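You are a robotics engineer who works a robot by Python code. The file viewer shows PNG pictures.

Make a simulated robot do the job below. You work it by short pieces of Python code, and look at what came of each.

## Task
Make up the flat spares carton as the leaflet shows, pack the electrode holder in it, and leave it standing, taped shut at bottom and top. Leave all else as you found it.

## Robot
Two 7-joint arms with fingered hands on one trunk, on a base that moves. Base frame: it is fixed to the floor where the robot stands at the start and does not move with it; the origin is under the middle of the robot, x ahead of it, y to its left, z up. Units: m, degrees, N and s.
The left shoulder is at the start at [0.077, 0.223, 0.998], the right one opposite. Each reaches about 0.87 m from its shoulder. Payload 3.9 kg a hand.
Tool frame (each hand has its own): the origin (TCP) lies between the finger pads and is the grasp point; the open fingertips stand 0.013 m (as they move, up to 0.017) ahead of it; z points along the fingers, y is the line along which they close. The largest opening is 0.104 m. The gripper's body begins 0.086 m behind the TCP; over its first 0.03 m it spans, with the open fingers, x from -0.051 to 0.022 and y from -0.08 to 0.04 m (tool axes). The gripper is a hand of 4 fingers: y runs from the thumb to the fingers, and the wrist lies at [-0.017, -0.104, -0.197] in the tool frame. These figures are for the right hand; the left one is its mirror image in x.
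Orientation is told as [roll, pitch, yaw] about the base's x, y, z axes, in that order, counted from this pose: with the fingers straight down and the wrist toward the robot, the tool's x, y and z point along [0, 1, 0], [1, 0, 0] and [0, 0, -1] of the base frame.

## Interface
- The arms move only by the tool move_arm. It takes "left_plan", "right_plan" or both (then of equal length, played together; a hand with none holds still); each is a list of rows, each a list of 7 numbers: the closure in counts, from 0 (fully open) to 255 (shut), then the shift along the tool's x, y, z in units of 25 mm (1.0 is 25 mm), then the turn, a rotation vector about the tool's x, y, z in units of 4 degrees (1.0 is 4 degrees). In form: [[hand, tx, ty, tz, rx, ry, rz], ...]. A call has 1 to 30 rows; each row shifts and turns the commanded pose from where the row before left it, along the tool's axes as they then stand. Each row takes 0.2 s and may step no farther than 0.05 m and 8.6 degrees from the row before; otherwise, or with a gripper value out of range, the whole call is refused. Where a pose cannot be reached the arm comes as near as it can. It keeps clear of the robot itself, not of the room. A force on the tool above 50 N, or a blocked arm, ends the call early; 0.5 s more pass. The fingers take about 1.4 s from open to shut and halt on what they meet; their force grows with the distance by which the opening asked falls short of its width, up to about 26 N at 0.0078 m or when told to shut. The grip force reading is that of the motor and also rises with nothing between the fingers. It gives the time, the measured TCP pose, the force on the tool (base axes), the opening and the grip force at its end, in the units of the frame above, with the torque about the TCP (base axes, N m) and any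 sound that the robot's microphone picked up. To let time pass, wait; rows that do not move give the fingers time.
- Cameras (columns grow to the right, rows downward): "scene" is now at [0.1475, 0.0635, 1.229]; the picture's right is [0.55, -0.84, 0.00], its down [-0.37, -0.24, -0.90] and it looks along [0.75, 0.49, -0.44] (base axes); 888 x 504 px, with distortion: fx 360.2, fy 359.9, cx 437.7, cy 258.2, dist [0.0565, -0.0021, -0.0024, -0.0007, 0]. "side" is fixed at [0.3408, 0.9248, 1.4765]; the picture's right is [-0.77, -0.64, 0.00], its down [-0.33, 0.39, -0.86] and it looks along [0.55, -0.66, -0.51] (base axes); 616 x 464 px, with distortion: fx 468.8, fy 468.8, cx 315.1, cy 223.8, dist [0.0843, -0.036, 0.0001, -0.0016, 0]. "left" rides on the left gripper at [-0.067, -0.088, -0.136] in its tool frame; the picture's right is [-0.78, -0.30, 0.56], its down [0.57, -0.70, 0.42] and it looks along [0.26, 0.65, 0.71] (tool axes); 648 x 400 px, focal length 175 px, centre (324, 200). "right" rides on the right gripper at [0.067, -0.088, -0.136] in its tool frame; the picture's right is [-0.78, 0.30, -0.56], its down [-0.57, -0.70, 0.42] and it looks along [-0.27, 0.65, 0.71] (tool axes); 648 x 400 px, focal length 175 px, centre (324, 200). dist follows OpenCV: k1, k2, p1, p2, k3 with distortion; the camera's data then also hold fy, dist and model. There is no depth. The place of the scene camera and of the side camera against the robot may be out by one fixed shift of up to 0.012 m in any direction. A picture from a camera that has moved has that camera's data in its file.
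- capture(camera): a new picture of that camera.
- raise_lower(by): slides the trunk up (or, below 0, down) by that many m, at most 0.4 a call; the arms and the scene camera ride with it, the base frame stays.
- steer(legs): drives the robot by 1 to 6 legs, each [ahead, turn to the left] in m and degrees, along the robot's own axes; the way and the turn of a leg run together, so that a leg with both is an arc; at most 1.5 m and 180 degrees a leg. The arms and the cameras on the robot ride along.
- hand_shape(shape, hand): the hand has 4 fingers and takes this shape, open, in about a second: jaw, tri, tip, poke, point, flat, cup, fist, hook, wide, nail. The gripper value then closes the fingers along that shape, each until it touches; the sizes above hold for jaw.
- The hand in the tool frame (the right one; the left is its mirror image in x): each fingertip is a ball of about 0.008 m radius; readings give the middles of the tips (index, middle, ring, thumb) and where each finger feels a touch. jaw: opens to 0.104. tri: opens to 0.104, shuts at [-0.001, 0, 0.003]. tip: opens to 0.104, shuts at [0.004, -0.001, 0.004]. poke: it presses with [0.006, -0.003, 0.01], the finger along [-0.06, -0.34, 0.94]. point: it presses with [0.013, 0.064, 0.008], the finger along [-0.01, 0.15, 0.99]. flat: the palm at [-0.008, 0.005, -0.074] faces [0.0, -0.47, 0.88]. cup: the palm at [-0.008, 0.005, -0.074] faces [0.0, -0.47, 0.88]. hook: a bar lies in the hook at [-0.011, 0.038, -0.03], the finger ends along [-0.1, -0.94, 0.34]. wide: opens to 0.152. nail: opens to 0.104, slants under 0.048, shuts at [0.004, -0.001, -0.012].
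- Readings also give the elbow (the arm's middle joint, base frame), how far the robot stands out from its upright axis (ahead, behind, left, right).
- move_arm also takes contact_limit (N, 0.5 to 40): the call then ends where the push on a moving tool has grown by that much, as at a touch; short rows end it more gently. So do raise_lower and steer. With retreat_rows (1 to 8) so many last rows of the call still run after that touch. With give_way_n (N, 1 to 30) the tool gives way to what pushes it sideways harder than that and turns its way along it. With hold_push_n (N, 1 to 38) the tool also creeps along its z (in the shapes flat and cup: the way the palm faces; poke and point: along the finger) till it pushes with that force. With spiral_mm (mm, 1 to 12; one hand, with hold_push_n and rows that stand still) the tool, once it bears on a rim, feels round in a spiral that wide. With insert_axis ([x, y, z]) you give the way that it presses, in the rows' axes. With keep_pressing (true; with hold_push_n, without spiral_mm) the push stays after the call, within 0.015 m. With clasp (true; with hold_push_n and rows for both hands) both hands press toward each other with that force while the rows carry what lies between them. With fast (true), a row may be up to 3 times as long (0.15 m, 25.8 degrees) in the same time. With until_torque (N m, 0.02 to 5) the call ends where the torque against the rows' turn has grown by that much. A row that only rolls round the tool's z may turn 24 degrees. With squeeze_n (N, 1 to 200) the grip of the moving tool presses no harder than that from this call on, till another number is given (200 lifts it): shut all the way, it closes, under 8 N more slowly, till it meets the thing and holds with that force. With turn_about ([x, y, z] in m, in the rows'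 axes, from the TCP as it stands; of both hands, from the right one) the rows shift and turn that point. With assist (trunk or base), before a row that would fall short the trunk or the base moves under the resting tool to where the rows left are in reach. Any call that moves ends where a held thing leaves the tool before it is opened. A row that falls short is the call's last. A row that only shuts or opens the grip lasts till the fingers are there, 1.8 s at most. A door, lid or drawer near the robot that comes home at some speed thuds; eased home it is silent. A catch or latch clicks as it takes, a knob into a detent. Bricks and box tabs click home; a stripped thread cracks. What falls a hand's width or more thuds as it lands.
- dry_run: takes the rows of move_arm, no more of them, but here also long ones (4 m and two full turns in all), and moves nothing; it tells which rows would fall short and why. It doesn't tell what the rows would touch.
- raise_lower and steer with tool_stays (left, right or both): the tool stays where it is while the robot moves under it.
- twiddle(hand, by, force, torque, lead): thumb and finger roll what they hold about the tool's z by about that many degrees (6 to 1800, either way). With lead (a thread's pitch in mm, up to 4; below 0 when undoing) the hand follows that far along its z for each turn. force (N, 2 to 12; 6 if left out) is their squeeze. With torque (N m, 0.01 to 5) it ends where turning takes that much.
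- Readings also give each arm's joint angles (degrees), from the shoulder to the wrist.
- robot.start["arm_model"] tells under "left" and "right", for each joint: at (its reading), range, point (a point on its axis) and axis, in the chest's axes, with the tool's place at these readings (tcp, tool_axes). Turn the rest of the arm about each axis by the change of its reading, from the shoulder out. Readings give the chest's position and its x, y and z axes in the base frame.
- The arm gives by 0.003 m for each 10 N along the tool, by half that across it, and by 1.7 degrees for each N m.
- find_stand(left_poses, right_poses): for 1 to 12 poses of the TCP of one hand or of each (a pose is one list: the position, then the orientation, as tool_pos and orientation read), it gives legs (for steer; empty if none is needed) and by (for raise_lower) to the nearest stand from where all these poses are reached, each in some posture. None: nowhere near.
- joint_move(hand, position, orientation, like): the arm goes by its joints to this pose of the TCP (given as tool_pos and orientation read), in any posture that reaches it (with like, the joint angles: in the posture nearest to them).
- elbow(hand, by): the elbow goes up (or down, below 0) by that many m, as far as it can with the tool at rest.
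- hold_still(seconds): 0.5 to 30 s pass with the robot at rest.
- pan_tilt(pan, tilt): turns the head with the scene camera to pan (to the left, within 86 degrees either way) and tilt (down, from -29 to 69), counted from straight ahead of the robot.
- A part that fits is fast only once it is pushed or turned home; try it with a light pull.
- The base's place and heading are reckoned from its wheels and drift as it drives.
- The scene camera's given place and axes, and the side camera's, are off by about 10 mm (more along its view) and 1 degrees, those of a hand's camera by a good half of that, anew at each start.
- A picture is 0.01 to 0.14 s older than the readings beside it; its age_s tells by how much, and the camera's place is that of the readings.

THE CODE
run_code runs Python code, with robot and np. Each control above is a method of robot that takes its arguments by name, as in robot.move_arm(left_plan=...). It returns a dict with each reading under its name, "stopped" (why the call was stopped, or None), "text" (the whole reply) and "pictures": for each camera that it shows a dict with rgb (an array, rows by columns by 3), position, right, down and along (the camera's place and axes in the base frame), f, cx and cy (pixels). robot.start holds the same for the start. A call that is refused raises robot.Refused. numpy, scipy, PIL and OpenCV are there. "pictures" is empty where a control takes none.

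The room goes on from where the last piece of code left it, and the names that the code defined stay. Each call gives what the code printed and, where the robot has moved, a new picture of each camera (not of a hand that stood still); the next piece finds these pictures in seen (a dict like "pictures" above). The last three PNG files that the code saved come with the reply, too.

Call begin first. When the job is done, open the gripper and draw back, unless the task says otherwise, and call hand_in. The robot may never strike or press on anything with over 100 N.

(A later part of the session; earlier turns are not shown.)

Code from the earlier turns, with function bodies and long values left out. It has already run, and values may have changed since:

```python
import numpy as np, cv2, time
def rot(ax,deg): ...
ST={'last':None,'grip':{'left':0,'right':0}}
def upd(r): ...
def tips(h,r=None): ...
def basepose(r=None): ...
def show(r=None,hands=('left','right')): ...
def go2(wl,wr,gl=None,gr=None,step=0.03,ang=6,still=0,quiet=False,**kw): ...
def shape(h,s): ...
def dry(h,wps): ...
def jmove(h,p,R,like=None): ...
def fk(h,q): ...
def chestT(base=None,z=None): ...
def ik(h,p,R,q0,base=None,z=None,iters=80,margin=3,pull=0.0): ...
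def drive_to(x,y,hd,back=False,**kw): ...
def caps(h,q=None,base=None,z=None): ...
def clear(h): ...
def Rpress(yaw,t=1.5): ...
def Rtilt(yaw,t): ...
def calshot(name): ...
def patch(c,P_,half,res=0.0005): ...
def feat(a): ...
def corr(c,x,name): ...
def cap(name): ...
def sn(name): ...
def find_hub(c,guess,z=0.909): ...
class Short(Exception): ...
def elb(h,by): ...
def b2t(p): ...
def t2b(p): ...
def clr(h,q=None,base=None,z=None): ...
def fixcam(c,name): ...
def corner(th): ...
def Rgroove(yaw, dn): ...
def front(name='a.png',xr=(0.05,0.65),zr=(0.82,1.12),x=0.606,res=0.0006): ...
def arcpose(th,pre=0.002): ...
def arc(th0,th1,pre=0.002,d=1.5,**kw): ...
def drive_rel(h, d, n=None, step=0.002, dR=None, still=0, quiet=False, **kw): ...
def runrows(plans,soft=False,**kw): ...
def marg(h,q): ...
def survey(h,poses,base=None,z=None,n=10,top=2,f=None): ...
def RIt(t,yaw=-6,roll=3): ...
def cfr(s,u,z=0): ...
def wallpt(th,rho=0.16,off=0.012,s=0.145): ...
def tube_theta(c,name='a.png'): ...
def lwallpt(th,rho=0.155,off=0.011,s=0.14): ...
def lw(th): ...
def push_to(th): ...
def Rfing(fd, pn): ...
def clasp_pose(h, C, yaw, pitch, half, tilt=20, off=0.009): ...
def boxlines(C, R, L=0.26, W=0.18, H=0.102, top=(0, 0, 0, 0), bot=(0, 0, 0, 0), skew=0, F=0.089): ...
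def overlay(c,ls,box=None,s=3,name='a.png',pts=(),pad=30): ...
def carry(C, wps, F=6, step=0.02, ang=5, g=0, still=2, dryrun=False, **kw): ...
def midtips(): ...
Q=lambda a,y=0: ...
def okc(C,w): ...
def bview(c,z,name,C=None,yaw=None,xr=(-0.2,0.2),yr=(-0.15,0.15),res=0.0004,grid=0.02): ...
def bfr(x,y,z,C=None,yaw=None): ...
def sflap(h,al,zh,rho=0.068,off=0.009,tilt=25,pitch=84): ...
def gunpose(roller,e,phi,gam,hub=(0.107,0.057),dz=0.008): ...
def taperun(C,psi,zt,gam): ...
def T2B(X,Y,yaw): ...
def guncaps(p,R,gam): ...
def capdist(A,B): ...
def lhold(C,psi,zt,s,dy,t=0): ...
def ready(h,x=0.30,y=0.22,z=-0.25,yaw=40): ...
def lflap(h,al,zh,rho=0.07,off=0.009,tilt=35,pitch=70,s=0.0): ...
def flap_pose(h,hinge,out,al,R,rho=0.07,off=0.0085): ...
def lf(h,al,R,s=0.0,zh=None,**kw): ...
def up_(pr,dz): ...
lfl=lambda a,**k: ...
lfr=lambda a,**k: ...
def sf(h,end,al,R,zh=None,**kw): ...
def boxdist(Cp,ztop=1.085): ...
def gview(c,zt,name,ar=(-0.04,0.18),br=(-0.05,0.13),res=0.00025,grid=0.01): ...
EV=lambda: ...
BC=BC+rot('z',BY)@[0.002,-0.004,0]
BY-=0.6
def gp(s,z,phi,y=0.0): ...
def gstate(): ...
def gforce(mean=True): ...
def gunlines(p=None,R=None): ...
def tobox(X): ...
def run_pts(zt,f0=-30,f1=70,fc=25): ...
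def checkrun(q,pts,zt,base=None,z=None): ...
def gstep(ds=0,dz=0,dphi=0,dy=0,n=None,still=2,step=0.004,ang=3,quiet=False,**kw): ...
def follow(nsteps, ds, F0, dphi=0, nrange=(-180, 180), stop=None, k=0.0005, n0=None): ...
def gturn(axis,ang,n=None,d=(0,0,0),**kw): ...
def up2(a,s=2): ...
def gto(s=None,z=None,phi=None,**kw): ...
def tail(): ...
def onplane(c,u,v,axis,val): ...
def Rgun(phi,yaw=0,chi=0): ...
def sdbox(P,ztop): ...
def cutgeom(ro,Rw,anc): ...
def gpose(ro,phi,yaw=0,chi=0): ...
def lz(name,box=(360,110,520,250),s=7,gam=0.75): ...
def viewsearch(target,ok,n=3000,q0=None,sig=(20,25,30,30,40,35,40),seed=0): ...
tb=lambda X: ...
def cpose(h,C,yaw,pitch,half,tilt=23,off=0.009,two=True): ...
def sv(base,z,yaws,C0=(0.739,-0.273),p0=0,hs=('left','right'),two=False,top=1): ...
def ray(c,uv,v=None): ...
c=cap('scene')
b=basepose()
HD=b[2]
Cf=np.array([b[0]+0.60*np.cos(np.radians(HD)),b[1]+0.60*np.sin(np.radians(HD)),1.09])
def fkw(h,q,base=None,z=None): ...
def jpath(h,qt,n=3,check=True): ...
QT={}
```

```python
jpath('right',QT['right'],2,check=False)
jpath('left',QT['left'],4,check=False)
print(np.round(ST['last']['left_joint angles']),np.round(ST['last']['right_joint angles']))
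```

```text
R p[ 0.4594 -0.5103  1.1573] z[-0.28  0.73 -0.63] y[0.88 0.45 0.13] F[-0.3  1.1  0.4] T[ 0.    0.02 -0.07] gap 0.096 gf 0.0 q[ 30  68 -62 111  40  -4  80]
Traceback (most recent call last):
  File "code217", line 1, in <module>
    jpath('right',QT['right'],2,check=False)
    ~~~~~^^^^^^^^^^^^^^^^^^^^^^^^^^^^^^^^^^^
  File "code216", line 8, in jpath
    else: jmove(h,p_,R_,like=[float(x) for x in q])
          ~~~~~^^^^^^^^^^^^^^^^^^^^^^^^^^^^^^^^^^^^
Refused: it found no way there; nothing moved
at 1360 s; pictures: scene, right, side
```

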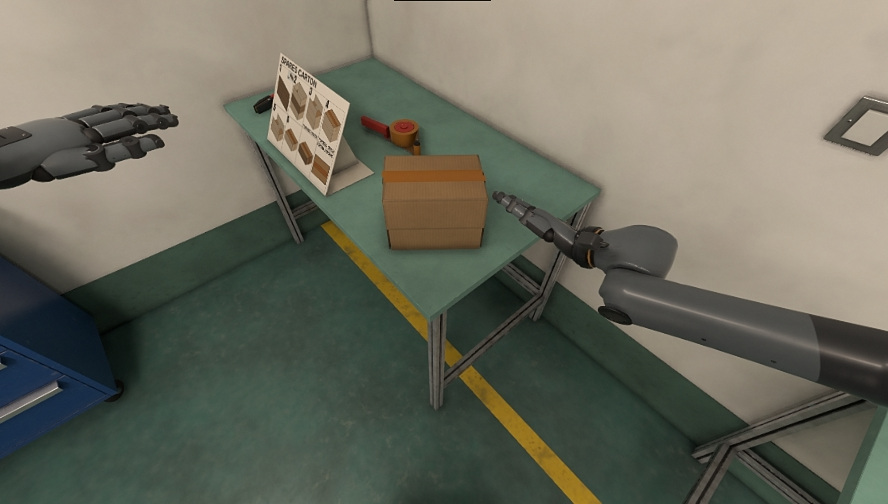

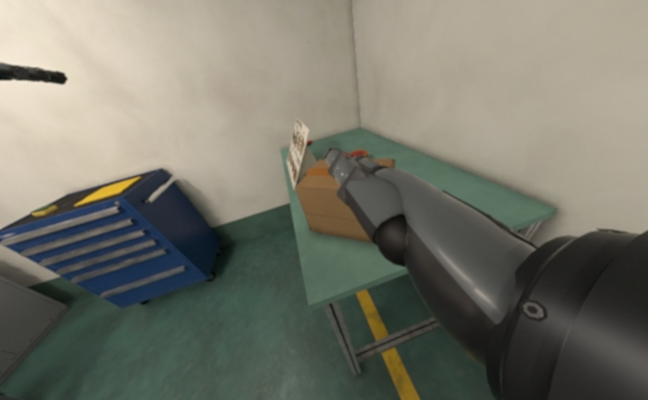

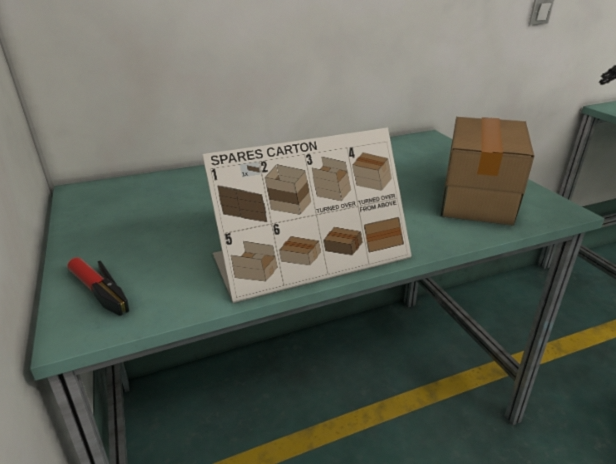

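```python
def turnw(h,C,yaw,half=0.132,two=True,p0=0):
    return [cpose(h,C+np.array([0,0,dz]),yaw,pt+p0,half,two=two) for dz,pt in ((0,0),(0.05,0),(0.05,30),(0.05,60),(0.05,90),(-0.05,90))]
for two in (True,False):
    print(dry('right',[cpose('right',Cf,HD,0,0.19,two=two)]+turnw('right',Cf,HD,two=two))[:700]); print()
print(dry('left',[cpose('left',Cf,HD,0,0.19)]+turnw('left',Cf,HD))[:700])
```

```text
every row is in reach
right fingertips at the last pose, as now bent (base frame): [[0.549, -0.527, 1.047], [0.522, -0.529, 1.036], [0.496, -0.539, 1.045], [0.579, -0.538, 1.088]]

every row is in reach
right fingertips at the last pose, as now bent (base frame): [[0.535, -0.529, 1.052], [0.508, -0.535, 1.041], [0.483, -0.548, 1.05], [0.566, -0.537, 1.093]]

every row is in reach
left fingertips at the last pose, as now bent (base frame): [[0.444, -0.25, 1.046], [0.422, -0.267, 1.035], [0.395, -0.277, 1.044], [0.457, -0.222, 1.087]]
at 1360 s; pictures: scene, side
```

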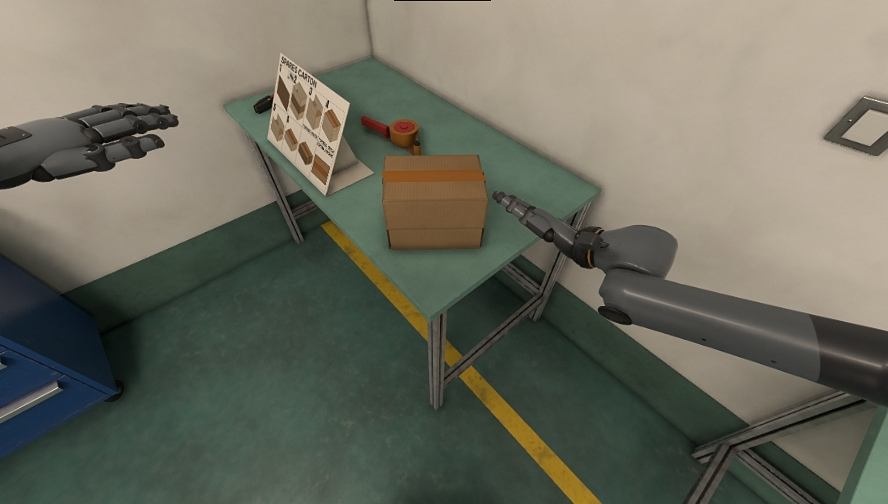

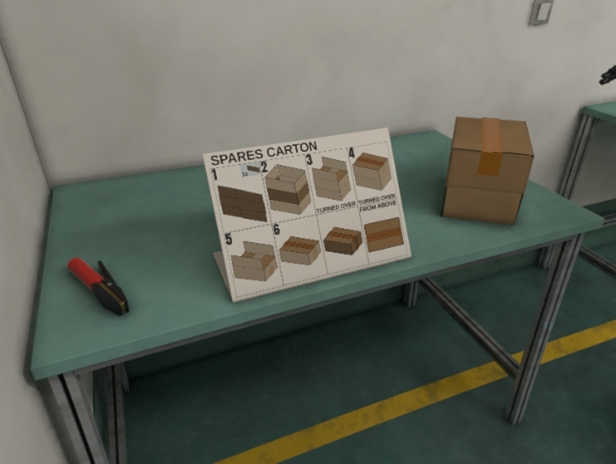

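```python
go2([cpose('left',Cf,HD,0,0.20)],[cpose('right',Cf,HD,0,0.20)],gl=0,gr=0,step=0.04,ang=8,still=1)
r=upd(robot.steer(legs=[[0.27,0]],contact_limit=10)) if False else upd(robot.steer(legs=[[0.27,0]]))
print(basepose(),r['stopped'])
upd(robot.pan_tilt(pan=0,tilt=55))
LB=lambda:boxlines([BC[0],BC[1],0.990],rot('z',BY),L=0.264,W=0.184,top=None,bot=(0,0,0,0))
for nm,fn in (('scene','/tmp/a.png'),('left','/tmp/b.png'),('right','/tmp/c.png')):
    overlay(cap(nm),LB(),s=4,name=fn)
```

```text
L p[ 0.301  -0.2687  1.1177] z[ 0.44 -0.89  0.12] y[ 0.9   0.44 -0.01] F[ 0.3 -0.1 -0.4] T[-0.01  0.01  0.  ] gap 0.0959 gf 0.0 q[ -8  35  -7  90 142 -47 -16]
R p[ 0.4307 -0.6093  1.1185] z[-0.27  0.95  0.12] y[ 0.96  0.27 -0.01] F[ 0.1 -0.5  0.7] T[ 0.    0.01 -0.03] gap 0.096 gf 0.1 q[ 18  64 -72  93  48  50  98]
  t 1363.8 stopped: None ["left joints allow a turn about the tool's z of: [70.0, -170.0]", "right joints allow a turn about the tool's z of: [60.0, -70.0]"]
[ 0.1402 -0.5214 21.1   ] None
at 1367 s; pictures: scene, right, left, side, a.png, b.png, c.png
```

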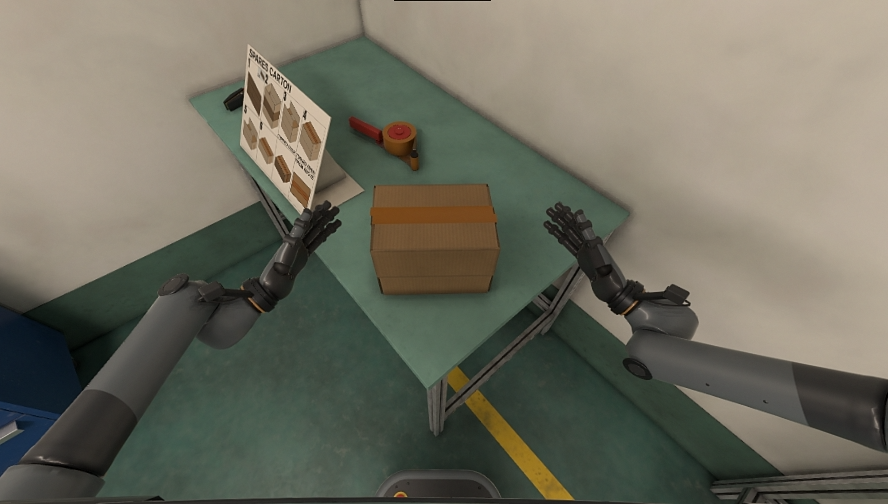

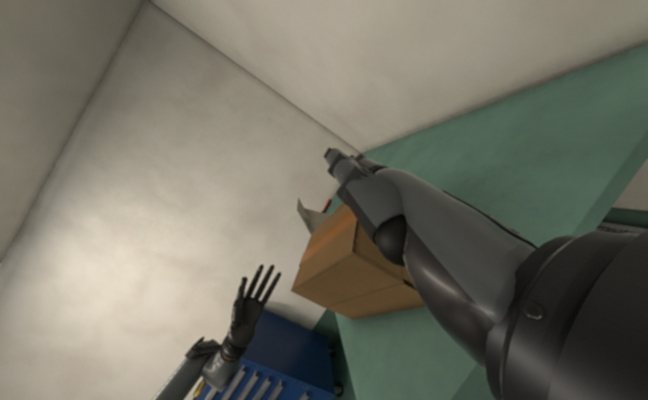

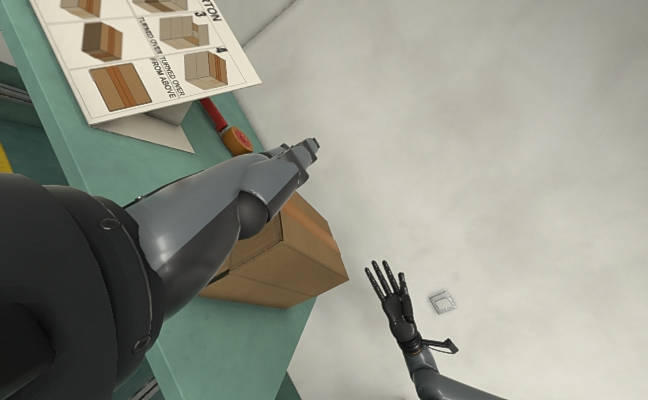

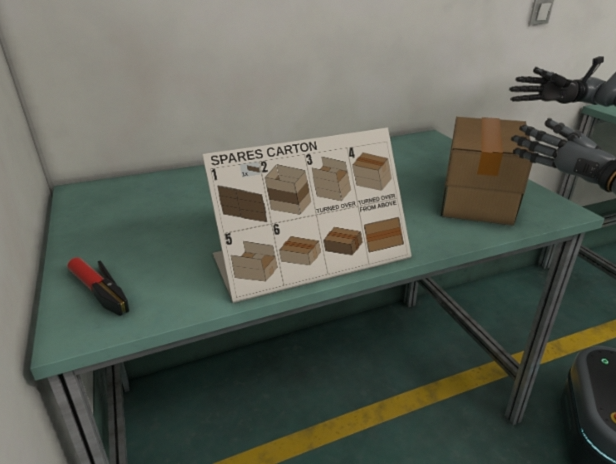

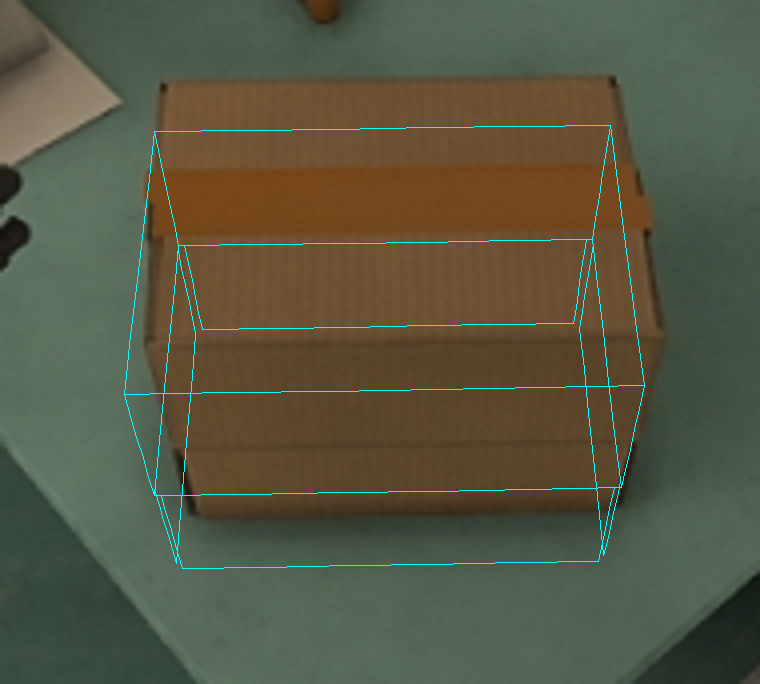

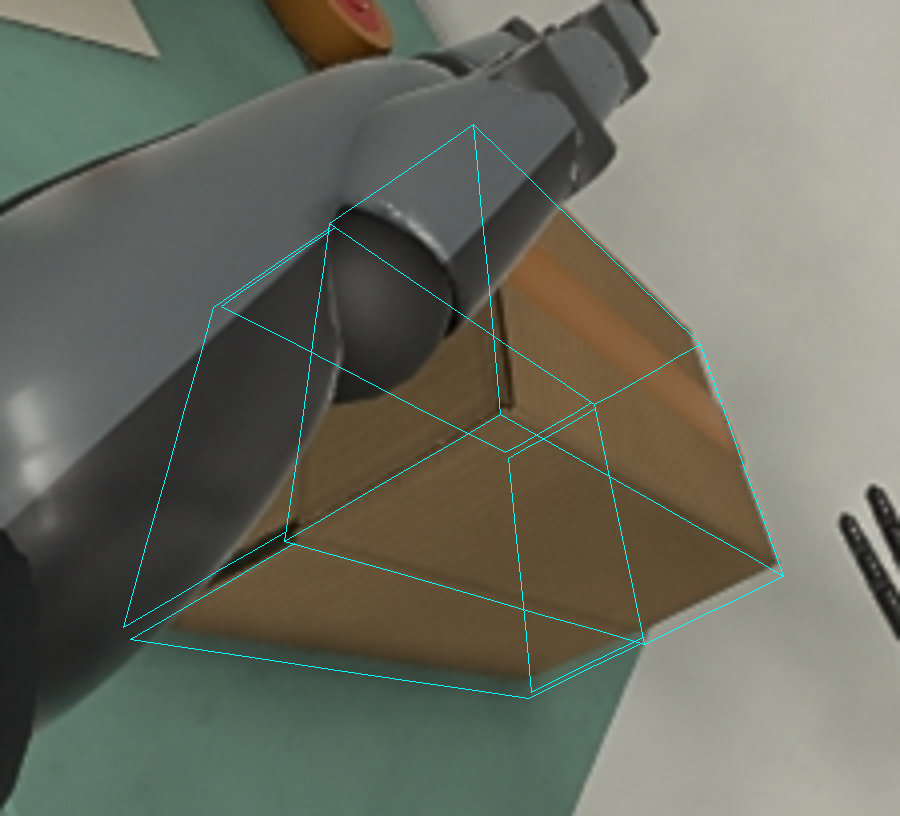

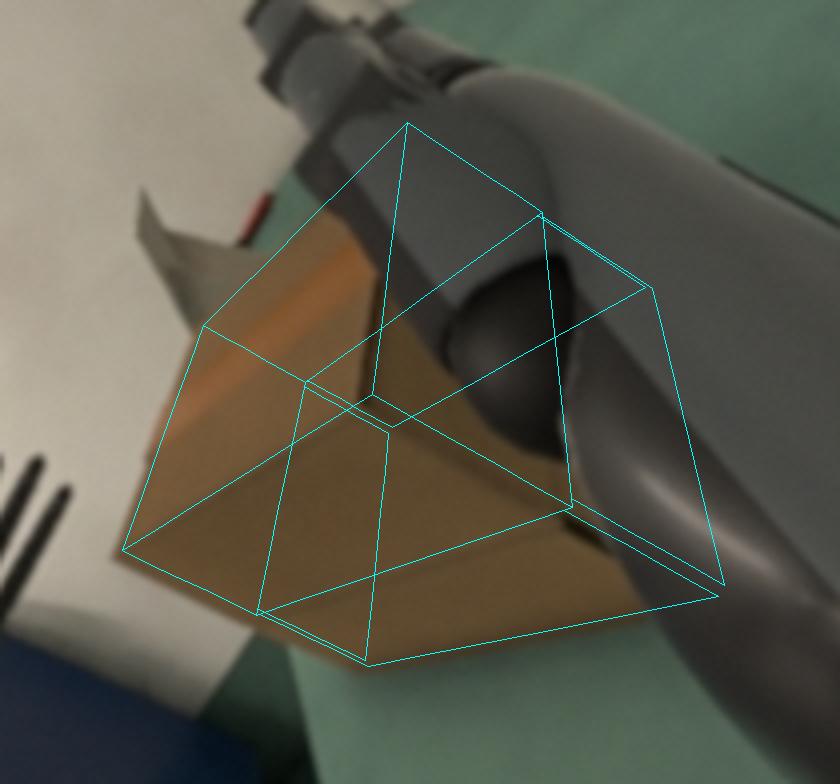

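```python
upd(robot.steer(legs=[[0.03,0]])); upd(robot.raise_lower(by=-0.085))
YW=BY+90; C0=bfr(0.0,0.003,0.986)
for h in ('left','right'): print(dry(h,[cpose(h,C0,YW,0,0.16)]+turnw(h,C0,YW))[:60])
go2([cpose('left',C0,YW,0,0.20),cpose('left',C0,YW,0,0.147)],[cpose('right',C0,YW,0,0.20),cpose('right',C0,YW,0,0.147)],gl=0,gr=0,step=0.02,still=2)
print([tobox(t) for t in tips('left')],[tobox(t) for t in tips('right')],clr('left'),clr('right'))
for nm,fn in (('left','/tmp/b.png'),('right','/tmp/c.png')):
    overlay(cap(nm),LB(),s=3,name=fn)
```

```text
every row is in reach
left fingertips at the last pose, as n
every row is in reach
right fingertips at the last pose, as 
L p[ 0.6012 -0.1883  1.0141] z[ 0.45 -0.88  0.12] y[ 0.89  0.46 -0.01] F[-0.2 -0.3 -1.1] T[-0.01  0.   -0.01] gap 0.0959 gf 0.2 q[ -5  27  -7  87 135 -46 -16]
R p[ 0.6957 -0.428   1.0159] z[-0.29  0.95  0.12] y[ 0.96  0.29 -0.01] F[0.4 0.3 0.1] T[-0.01  0.04  0.03] gap 0.096 gf 0.0 q[ 21  54 -71  89  48  44  94]
  t 1371.1 stopped: None ['left_mean force: [0.17, -0.19, 0.31]', 'right_mean force: [-0.28, -0.07, 0.19]', "left joints allow a turn about the tool's z of: [70.0, -160.0]", "right joints allow a turn about the tool's z of: [70.0, -60.0]"]
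[array([-0.165, -0.002,  1.027]), array([-0.157,  0.01 ,  0.999]), array([-0.158, -0.   ,  0.972]), array([-0.186, -0.042,  1.048])] [array([ 0.162, -0.005,  1.029]), array([0.155, 0.006, 1.002]), array([ 0.154, -0.004,  0.973]), array([ 0.183, -0.046,  1.051])] ('palm', 0.22, 0.709, 'palm', 0.103) ('palm', 0.507, 0.38, 'hand', 0.101)
at 1371 s; pictures: scene, right, left, side, b.png, c.png
```

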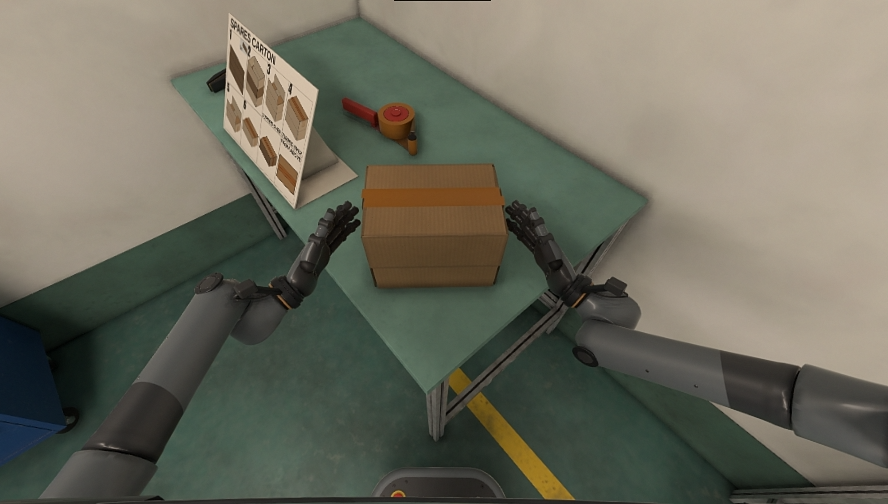

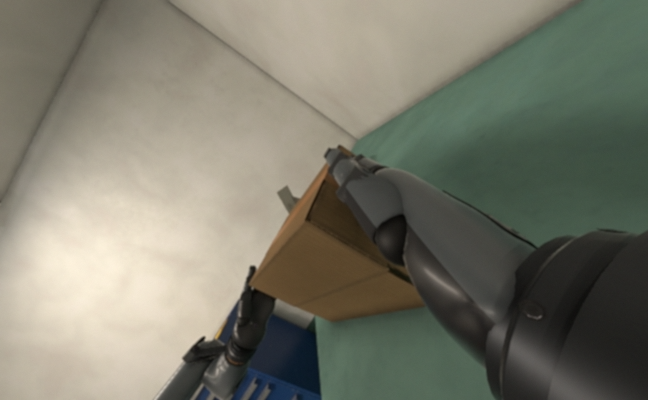

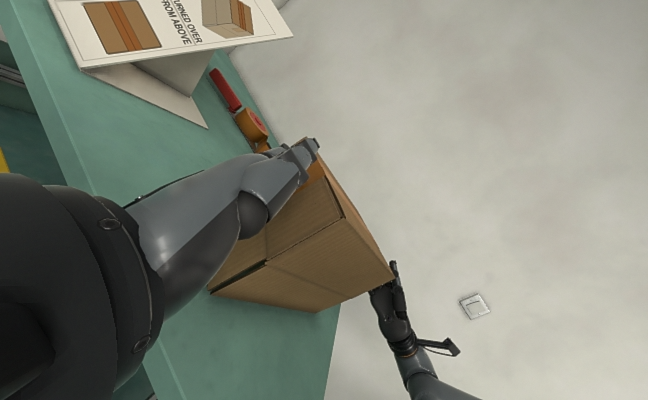

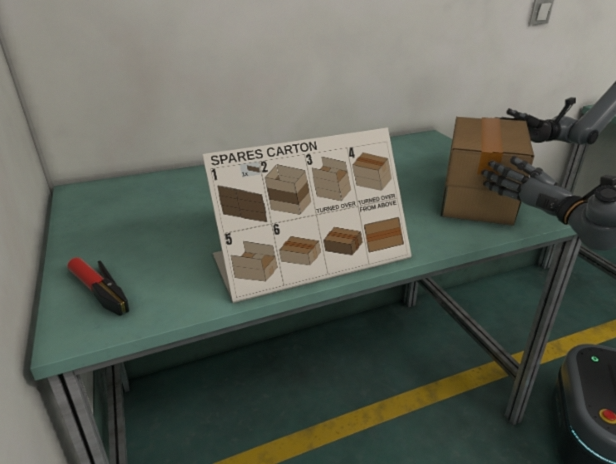

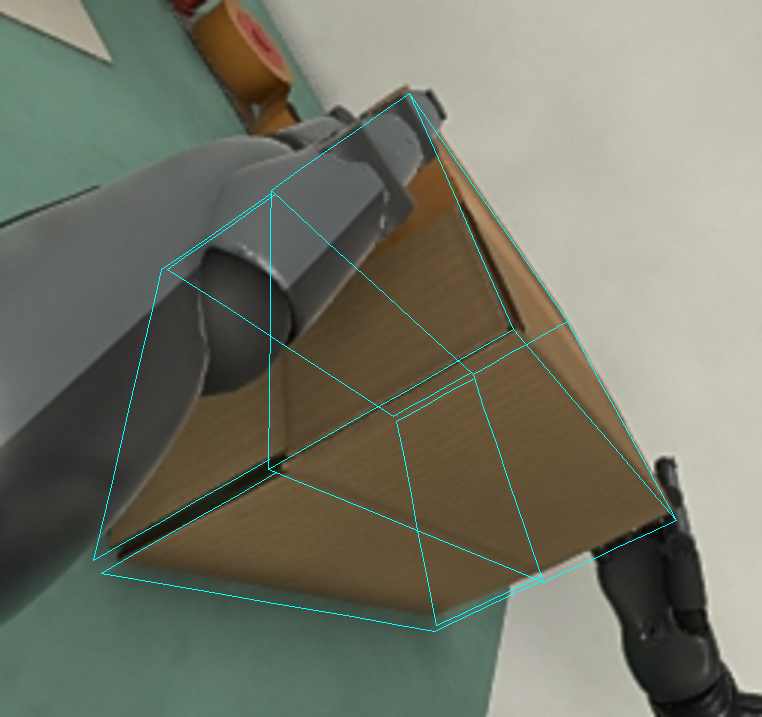

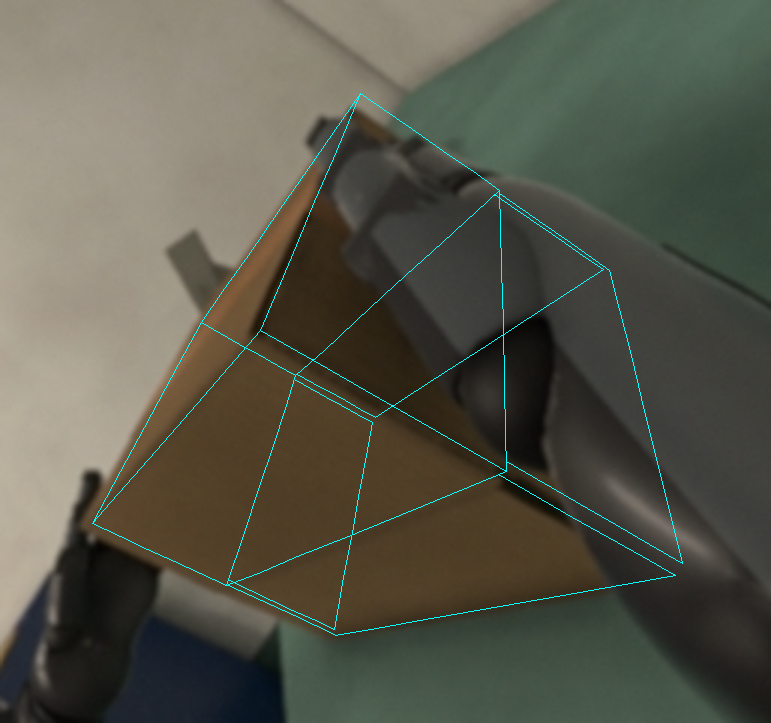

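```python
go2([cpose('left',C0,YW,0,0.133)],[cpose('right',C0,YW,0,0.133)],gl=0,gr=0,step=0.004,still=0,quiet=True)
Z=[[0,0,0,0,0,0,0]]
r=upd(robot.move_arm(left_plan=Z*10,right_plan=Z*10,hold_push_n=6,clasp=True)); show(r)
print(r.get('left_touch'),r.get('right_touch'))
print([tobox(t) for t in tips('left')[1:3]],[tobox(t) for t in tips('right')[1:3]])
def cmid(): return (np.array(tips('left'))[1:3].sum(0)+np.array(tips('right'))[1:3].sum(0))/4
lat=rot('z',YW)@[0,1,0]; Cm=cmid(); print(Cm)
print(okc(Cm,[(Cm+[0,0,0.06],np.eye(3)),(Cm+[0,0,0.06],rot(lat,45)),(Cm+[0,0,0.06],rot(lat,90)),(Cm+[0,0,-0.04],rot(lat,90))]))
```

```text
L p[ 0.607  -0.207   1.0141] z[ 0.48 -0.87  0.11] y[ 0.88  0.48 -0.01] F[-2.9  5.6 -0.5] T[0.15 0.03 0.65] gap 0.0959 gf 0.1 q[ -6  26  -8  90 133 -42 -16]
R p[ 0.6944 -0.411   1.0124] z[-0.27  0.96  0.12] y[ 0.96  0.28 -0.02] F[ 2.1 -7.  -0.7] T[-0.12 -0.05 -0.68] gap 0.096 gf 0.1 q[ 20  52 -70  90  49  41  91]
  t 1374.7 stopped: None ['left_mean force: [-1.82, 3.86, 0.29]', 'left_touch: [-, [0.0123, 0.1062, -0.0154], [0.0391, 0.0971, -0.0182], -]', 'right_mean force: [1.4, -3.91, 0.09]', 'right_touch: [-, [-0.0115, 0.1042, -0.0119], [-0.0389, 0.0952, -0.0175], -]', "left joints allow a turn about the tool's z of: [70.0, -170.0]", "right joints allow a turn about the tool's z of: [70.0, -60.0]"]
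[None, [0.0123, 0.1062, -0.0154], [0.0391, 0.0971, -0.0182], None] [None, [-0.0115, 0.1042, -0.0119], [-0.0389, 0.0952, -0.0175], None]
[array([-0.141,  0.008,  1.   ]), array([-0.141, -0.003,  0.972])] [array([0.139, 0.01 , 0.997]), array([0.139, 0.001, 0.97 ])]
[ 0.7413 -0.2705  0.9846]
['ok', 'ok']
at 1375 s; pictures: scene, right, left, side
```

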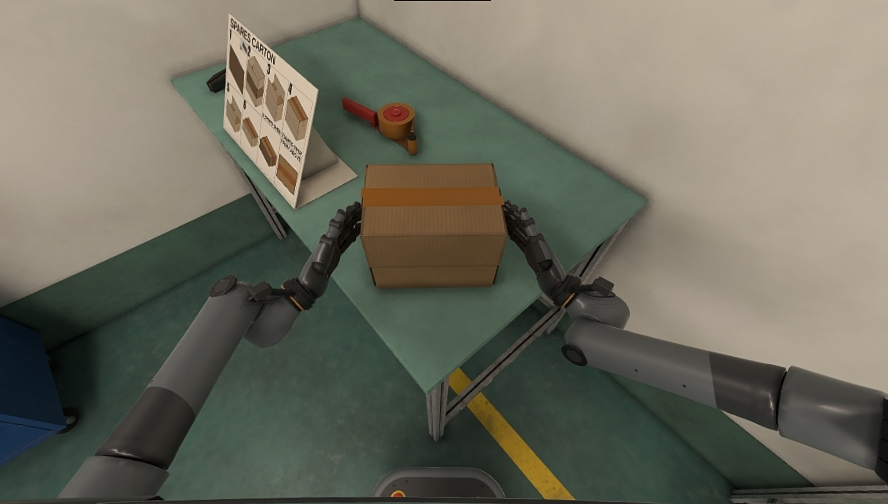

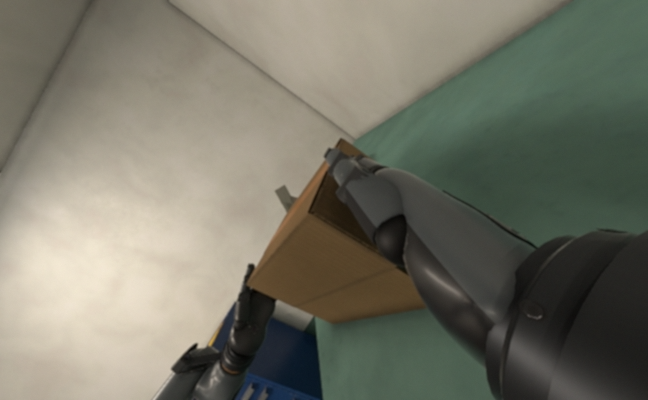

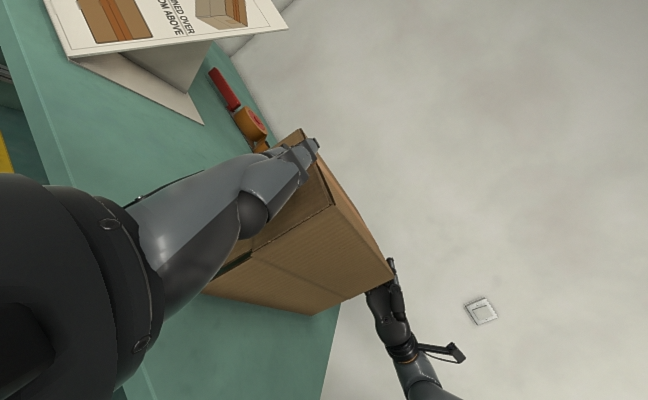

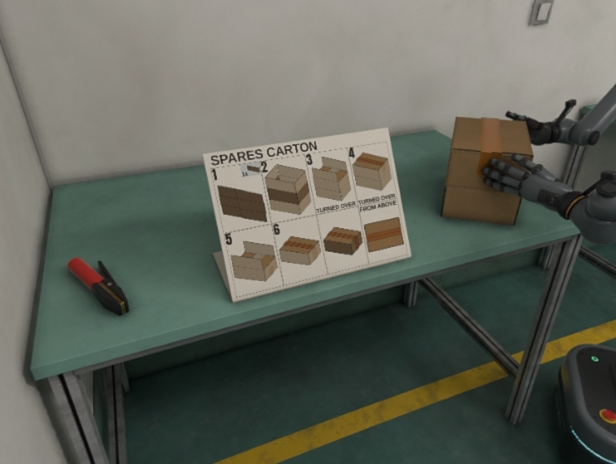

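```python
r=carry(Cm,[(Cm+[0,0,0.06],np.eye(3)),(Cm+[0,0,0.06],rot(lat,45))],F=7,step=0.015,ang=4)
print(r.get('left_touch'),r.get('right_touch'))
if r.get('left_touch') and r.get('right_touch') and not r['stopped']:
    C1=cmid(); print(C1)
    r=carry(C1,[(C1,rot(lat,45))],F=7,ang=4); print(r.get('left_touch'),r.get('right_touch'),cmid())
```

```text
L p[ 0.6542 -0.19    1.134 ] z[ 0.52 -0.86 -0.  ] y[ 0.6   0.37 -0.71] F[-2.2  5.9 -0.7] T[0.48 0.19 0.35] gap 0.0959 gf 0.1 q[ 57  82 -79 117 144  -3  64]
R p[ 0.7359 -0.3905  1.1333] z[-0.24  0.97 -0.  ] y[ 0.68  0.16 -0.71] F[ 1.9 -5.3 -1.2] T[-0.5  -0.16 -0.3 ] gap 0.096 gf 0.2 q[ 22  66 -44 118  78 -19 111]
  t 1378.8 stopped: None ['left_mean force: [-2.12, 5.74, -0.46]', 'left_touch: [-, [0.0122, 0.1052, -0.0129], [0.0386, 0.0967, -0.0169], -]', 'right_mean force: [1.72, -5.7, -0.88]', 'right_touch: [-, [-0.0117, 0.1055, -0.0168], [-0.0388, 0.0981, -0.0208], -]', "left joints allow a turn about the tool's z of: [220.0, -140.0]", "right joints allow a turn about the tool's z of: [140.0, -180.0]"]
[None, [0.0122, 0.1052, -0.0129], [0.0386, 0.0967, -0.0169], None] [None, [-0.0117, 0.1055, -0.0168], [-0.0388, 0.0981, -0.0208], None]
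[ 0.7415 -0.2731  1.044 ]
L p[ 0.7277 -0.1598  1.1426] z[ 0.46 -0.88 -0.12] y[-0.05  0.11 -0.99] F[-2.8  6.4 -1.6] T[ 0.64  0.23 -0.12] gap 0.0959 gf 0.2 q[ 82  64 -93  82 149 -49 102]
R p[ 0.8064 -0.3631  1.1412] z[-0.29  0.95 -0.11] y[ 0.04 -0.11 -0.99] F[ 2.1 -6.6 -0.3] T[-0.63 -0.29  0.15] gap 0.096 gf 0.0 q[ 50  52 -45  85 108 -66 122]
  t 1382.2 stopped: None ['left_mean force: [-2.39, 6.87, -0.72]', 'left_touch: [-, [0.0128, 0.1051, -0.015], [0.0389, 0.0981, -0.0184], -]', 'right_mean force: [2.34, -6.39, -0.89]', 'right_touch: [-, [-0.0115, 0.1049, -0.0138], [-0.0398, 0.095, -0.0191], -]', "left joints allow a turn about the tool's z of: [170.0, -50.0]", "right joints allow a turn about the tool's z of: [50.0, -170.0]"]
[None, [0.0128, 0.1051, -0.015], [0.0389, 0.0981, -0.0184], None] [None, [-0.0115, 0.1049, -0.0138], [-0.0398, 0.095, -0.0191], None] [ 0.7414 -0.2711  1.0438]
at 1382 s; pictures: scene, right, left, side
```

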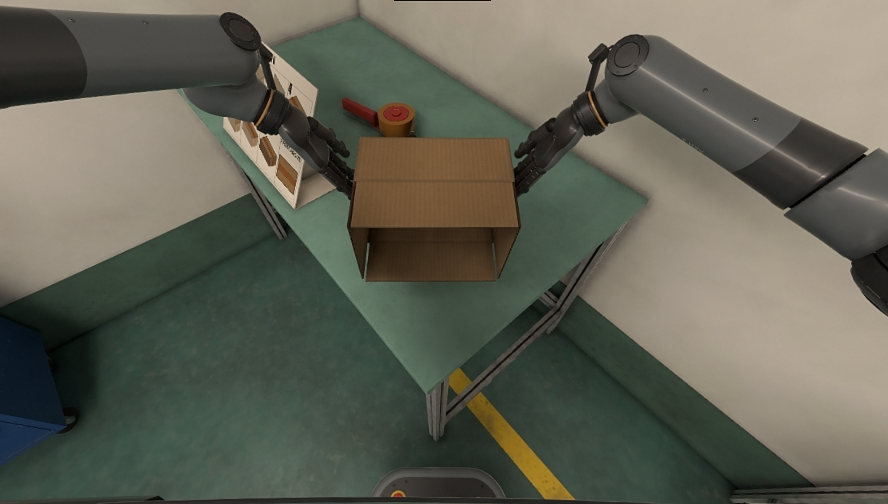

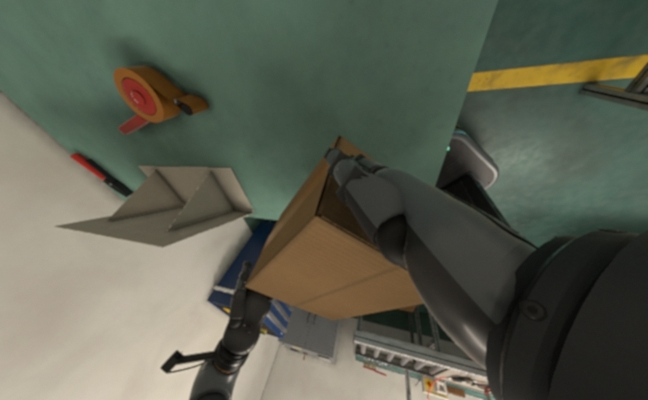

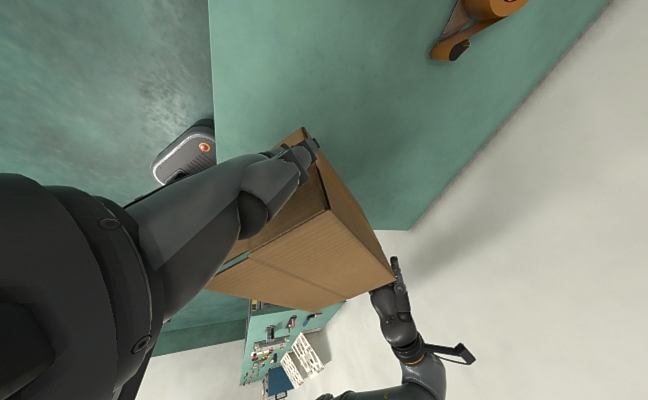

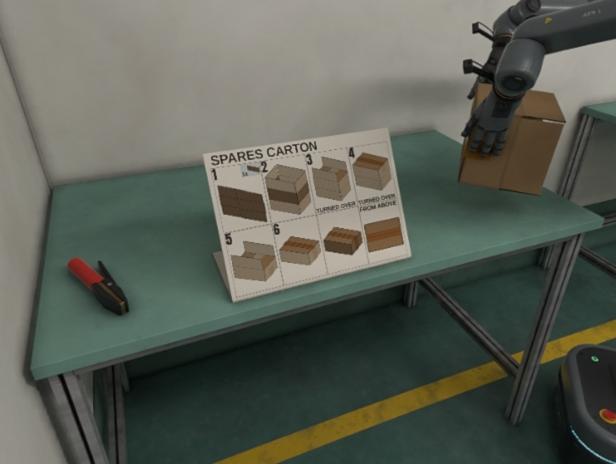

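```python
C1=cmid()
r=carry(C1,[(np.array([C1[0],C1[1],0.950]),np.eye(3))],F=7,step=0.012)
for i in range(5):
    fz=r['left_mean force'][2]+r['right_mean force'][2]; print(cmid(),fz)
    if fz>-0.3: break
    C1=cmid(); r=carry(C1,[(C1+[0,0,-0.004],np.eye(3))],F=7,step=0.002,still=3)
print(clr('left'))
```

```text
L p[ 0.7267 -0.1609  1.0499] z[ 0.46 -0.88 -0.12] y[-0.05  0.11 -0.99] F[-1.7  6.8 -0.6] T[ 0.69  0.23 -0.14] gap 0.0959 gf 0.0 q[ 71  56 -90  72 147 -47  95]
R p[ 0.8068 -0.363   1.0483] z[-0.29  0.95 -0.12] y[ 0.04 -0.11 -0.99] F[ 3.3 -7.2  0.1] T[-0.7  -0.29  0.23] gap 0.096 gf 0.0 q[ 46  45 -48  75 105 -62 112]
  t 1384.9 stopped: None ['left_mean force: [-2.36, 7.39, -0.42]', 'left_touch: [-, [0.0122, 0.1049, -0.0133], [0.0394, 0.0964, -0.0172], -]', 'right_mean force: [2.82, -6.9, -0.54]', 'right_touch: [-, [-0.0116, 0.1054, -0.0143], [-0.0387, 0.0968, -0.0186], -]', "left joints allow a turn about the tool's z of: [140.0, -30.0]", "right joints allow a turn about the tool's z of: [30.0, -130.0]"]
[ 0.7411 -0.2723  0.9514] -0.96
L p[ 0.7276 -0.1614  1.0452] z[ 0.46 -0.88 -0.12] y[-0.05  0.11 -0.99] F[-1.8  5.7 -0.3] T[ 0.62  0.22 -0.09] gap 0.0959 gf 0.1 q[ 70  55 -90  72 147 -47  95]
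R p[ 0.8069 -0.3619  1.045 ] z[-0.29  0.95 -0.11] y[ 0.04 -0.11 -0.99] F[ 3.5 -5.4  0.3] T[-0.54 -0.25  0.05] gap 0.096 gf 0.1 q[ 46  44 -47  74 105 -62 112]
  t 1386.7 stopped: None ['left_mean force: [-1.8, 6.85, -0.61]', 'left_touch: [-, [0.0115, 0.1039, -0.0137], -, -]', 'right_mean force: [2.52, -6.12, 0.22]', 'right_touch: [-, [-0.0124, 0.1053, -0.016], -, -]', "left joints allow a turn about the tool's z of: [130.0, -30.0]", "right joints allow a turn about the tool's z of: [30.0, -130.0]"]
[ 0.7425 -0.2745  0.9458] -0.39
L p[ 0.7267 -0.1613  1.0417] z[ 0.46 -0.88 -0.12] y[-0.05  0.11 -0.99] F[-2.7  5.8  0.9] T[ 0.67  0.33 -0.05] gap 0.0959 gf 0.0 q[ 70  55 -90  71 147 -47  94]
R p[ 0.8071 -0.3637  1.0413] z[-0.29  0.95 -0.12] y[ 0.04 -0.11 -0.99] F[ 3.1 -6.1  1.5] T[-0.67 -0.36  0.13] gap 0.096 gf 0.0 q[ 46  44 -48  73 105 -62 111]
  t 1388.1 stopped: None ['left_mean force: [-2.94, 6.57, -0.05]', 'left_touch: [-, [0.0112, 0.1059, -0.0137], -, -]', 'right_mean force: [3.75, -6.18, 2.02]', 'right_touch: [-, [-0.0123, 0.1038, -0.0127], [-0.0389, 0.0967, -0.0171], -]', "left joints allow a turn about the tool's z of: [130.0, -30.0]", "right joints allow a turn about the tool's z of: [30.0, -130.0]"]
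[ 0.7413 -0.2726  0.9439] 1.97
('cam', 0.112, 0.638, 'palm', 0.134)
at 1388 s; pictures: scene, right, left, side
```

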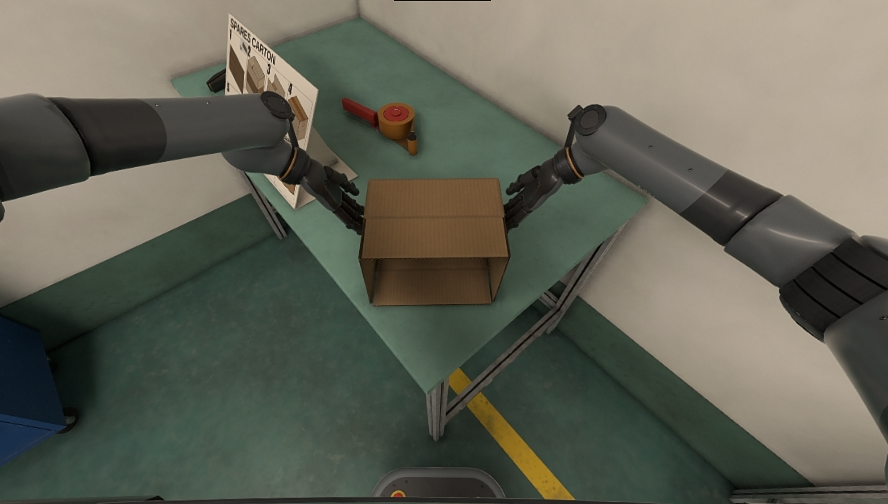

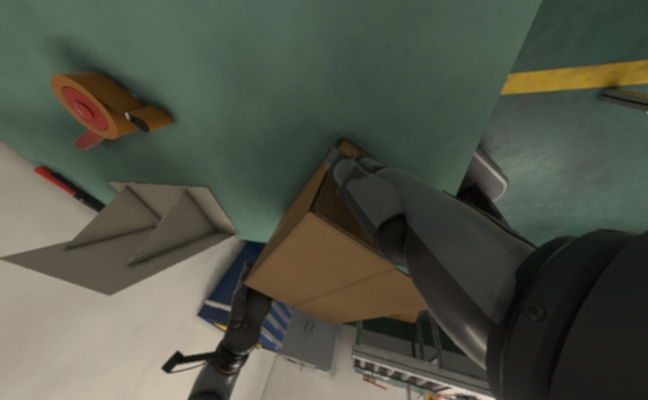

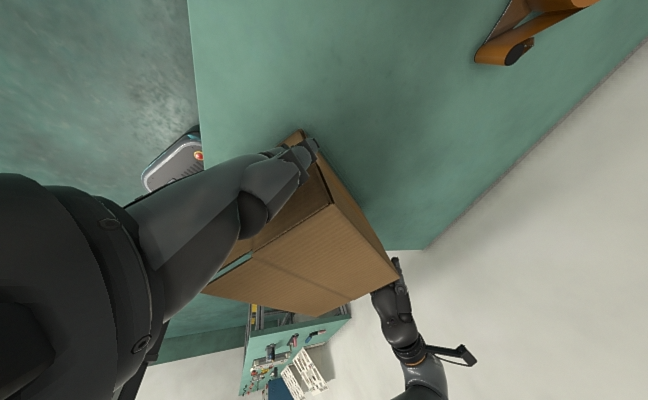

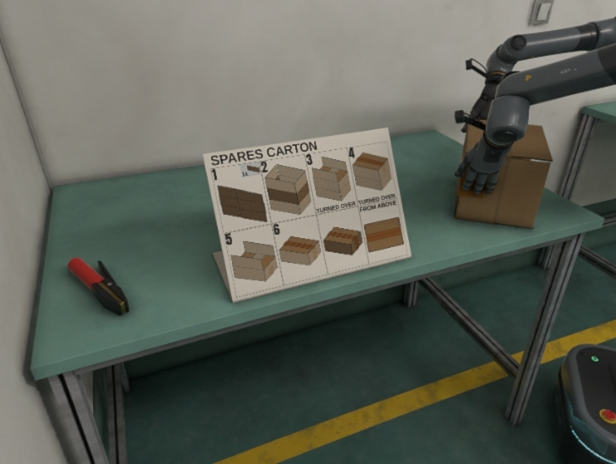

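```python
C2=cmid(); C2[2]=0.944
Wp=lambda h:[cpose(h,C2+[0,0,0.003],YW,90,0.158),cpose(h,C2+[0,0,0.05],YW,60,0.162),cpose(h,C2+[0,0,0.05],YW,30,0.162),cpose(h,C2+[0,0,0.04],YW,0,0.162),cpose(h,C2,YW,0,0.15)]
for h in ('left','right'): print(dry(h,Wp(h)+turnw(h,C2,YW)[:5]+[cpose(h,[C2[0],C2[1],0.908],YW,90,0.132)])[:200])
go2(Wp('left')[:1],Wp('right')[:1],gl=0,gr=0,step=0.008,quiet=True)
go2(Wp('left')[1:],Wp('right')[1:],gl=0,gr=0,step=0.025,ang=6,still=2)
print([tobox(t) for t in tips('left')],[tobox(t) for t in tips('right')],clr('left'),clr('right'))
```

```text
every row is in reach
left fingertips at the last pose, as now bent (base frame): [[0.726, -0.127, 0.914], [0.704, -0.146, 0.904], [0.678, -0.155, 0.913], [0.737, -0.098, 0.955]]
every row is in reach
right fingertips at the last pose, as now bent (base frame): [[0.831, -0.386, 0.913], [0.804, -0.389, 0.903], [0.778, -0.401, 0.912], [0.861, -0.398, 0.953]]
L p[ 0.601  -0.1904  0.9724] z[ 0.46 -0.88  0.13] y[ 0.89  0.46 -0.01] F[-0.2  0.2  0. ] T[ 0.    0.01 -0.02] gap 0.0959 gf 0.0 q[ -2  22  -6  77 135 -52 -22]
R p[ 0.6954 -0.4318  0.9734] z[-0.29  0.95  0.12] y[ 0.95  0.3  -0.01] F[-0.1 -1.6 -1. ] T[-0.01  0.01  0.01] gap 0.096 gf 0.1 q[ -2  15  -2  78 123 -54 -16]
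  t 1393.9 stopped: None ['left_mean force: [0.22, -0.15, 0.02]', 'right_mean force: [-0.3, 0.27, -0.28]', "left joints allow a turn about the tool's z of: [40.0, -150.0]", "right joints allow a turn about the tool's z of: [150.0, -40.0]"]
[array([-0.164, -0.003,  0.985]), array([-0.156,  0.007,  0.959]), array([-0.156, -0.001,  0.93 ]), array([-0.185, -0.044,  1.007])] [array([ 0.165, -0.007,  0.986]), array([0.157, 0.005, 0.959]), array([ 0.157, -0.004,  0.93 ]), array([ 0.186, -0.047,  1.009])] ('palm', 0.216, 0.708, 'palm', 0.061) ('palm', 0.519, 0.366, 'palm', 0.061)
at 1394 s; pictures: scene, right, left, side
```

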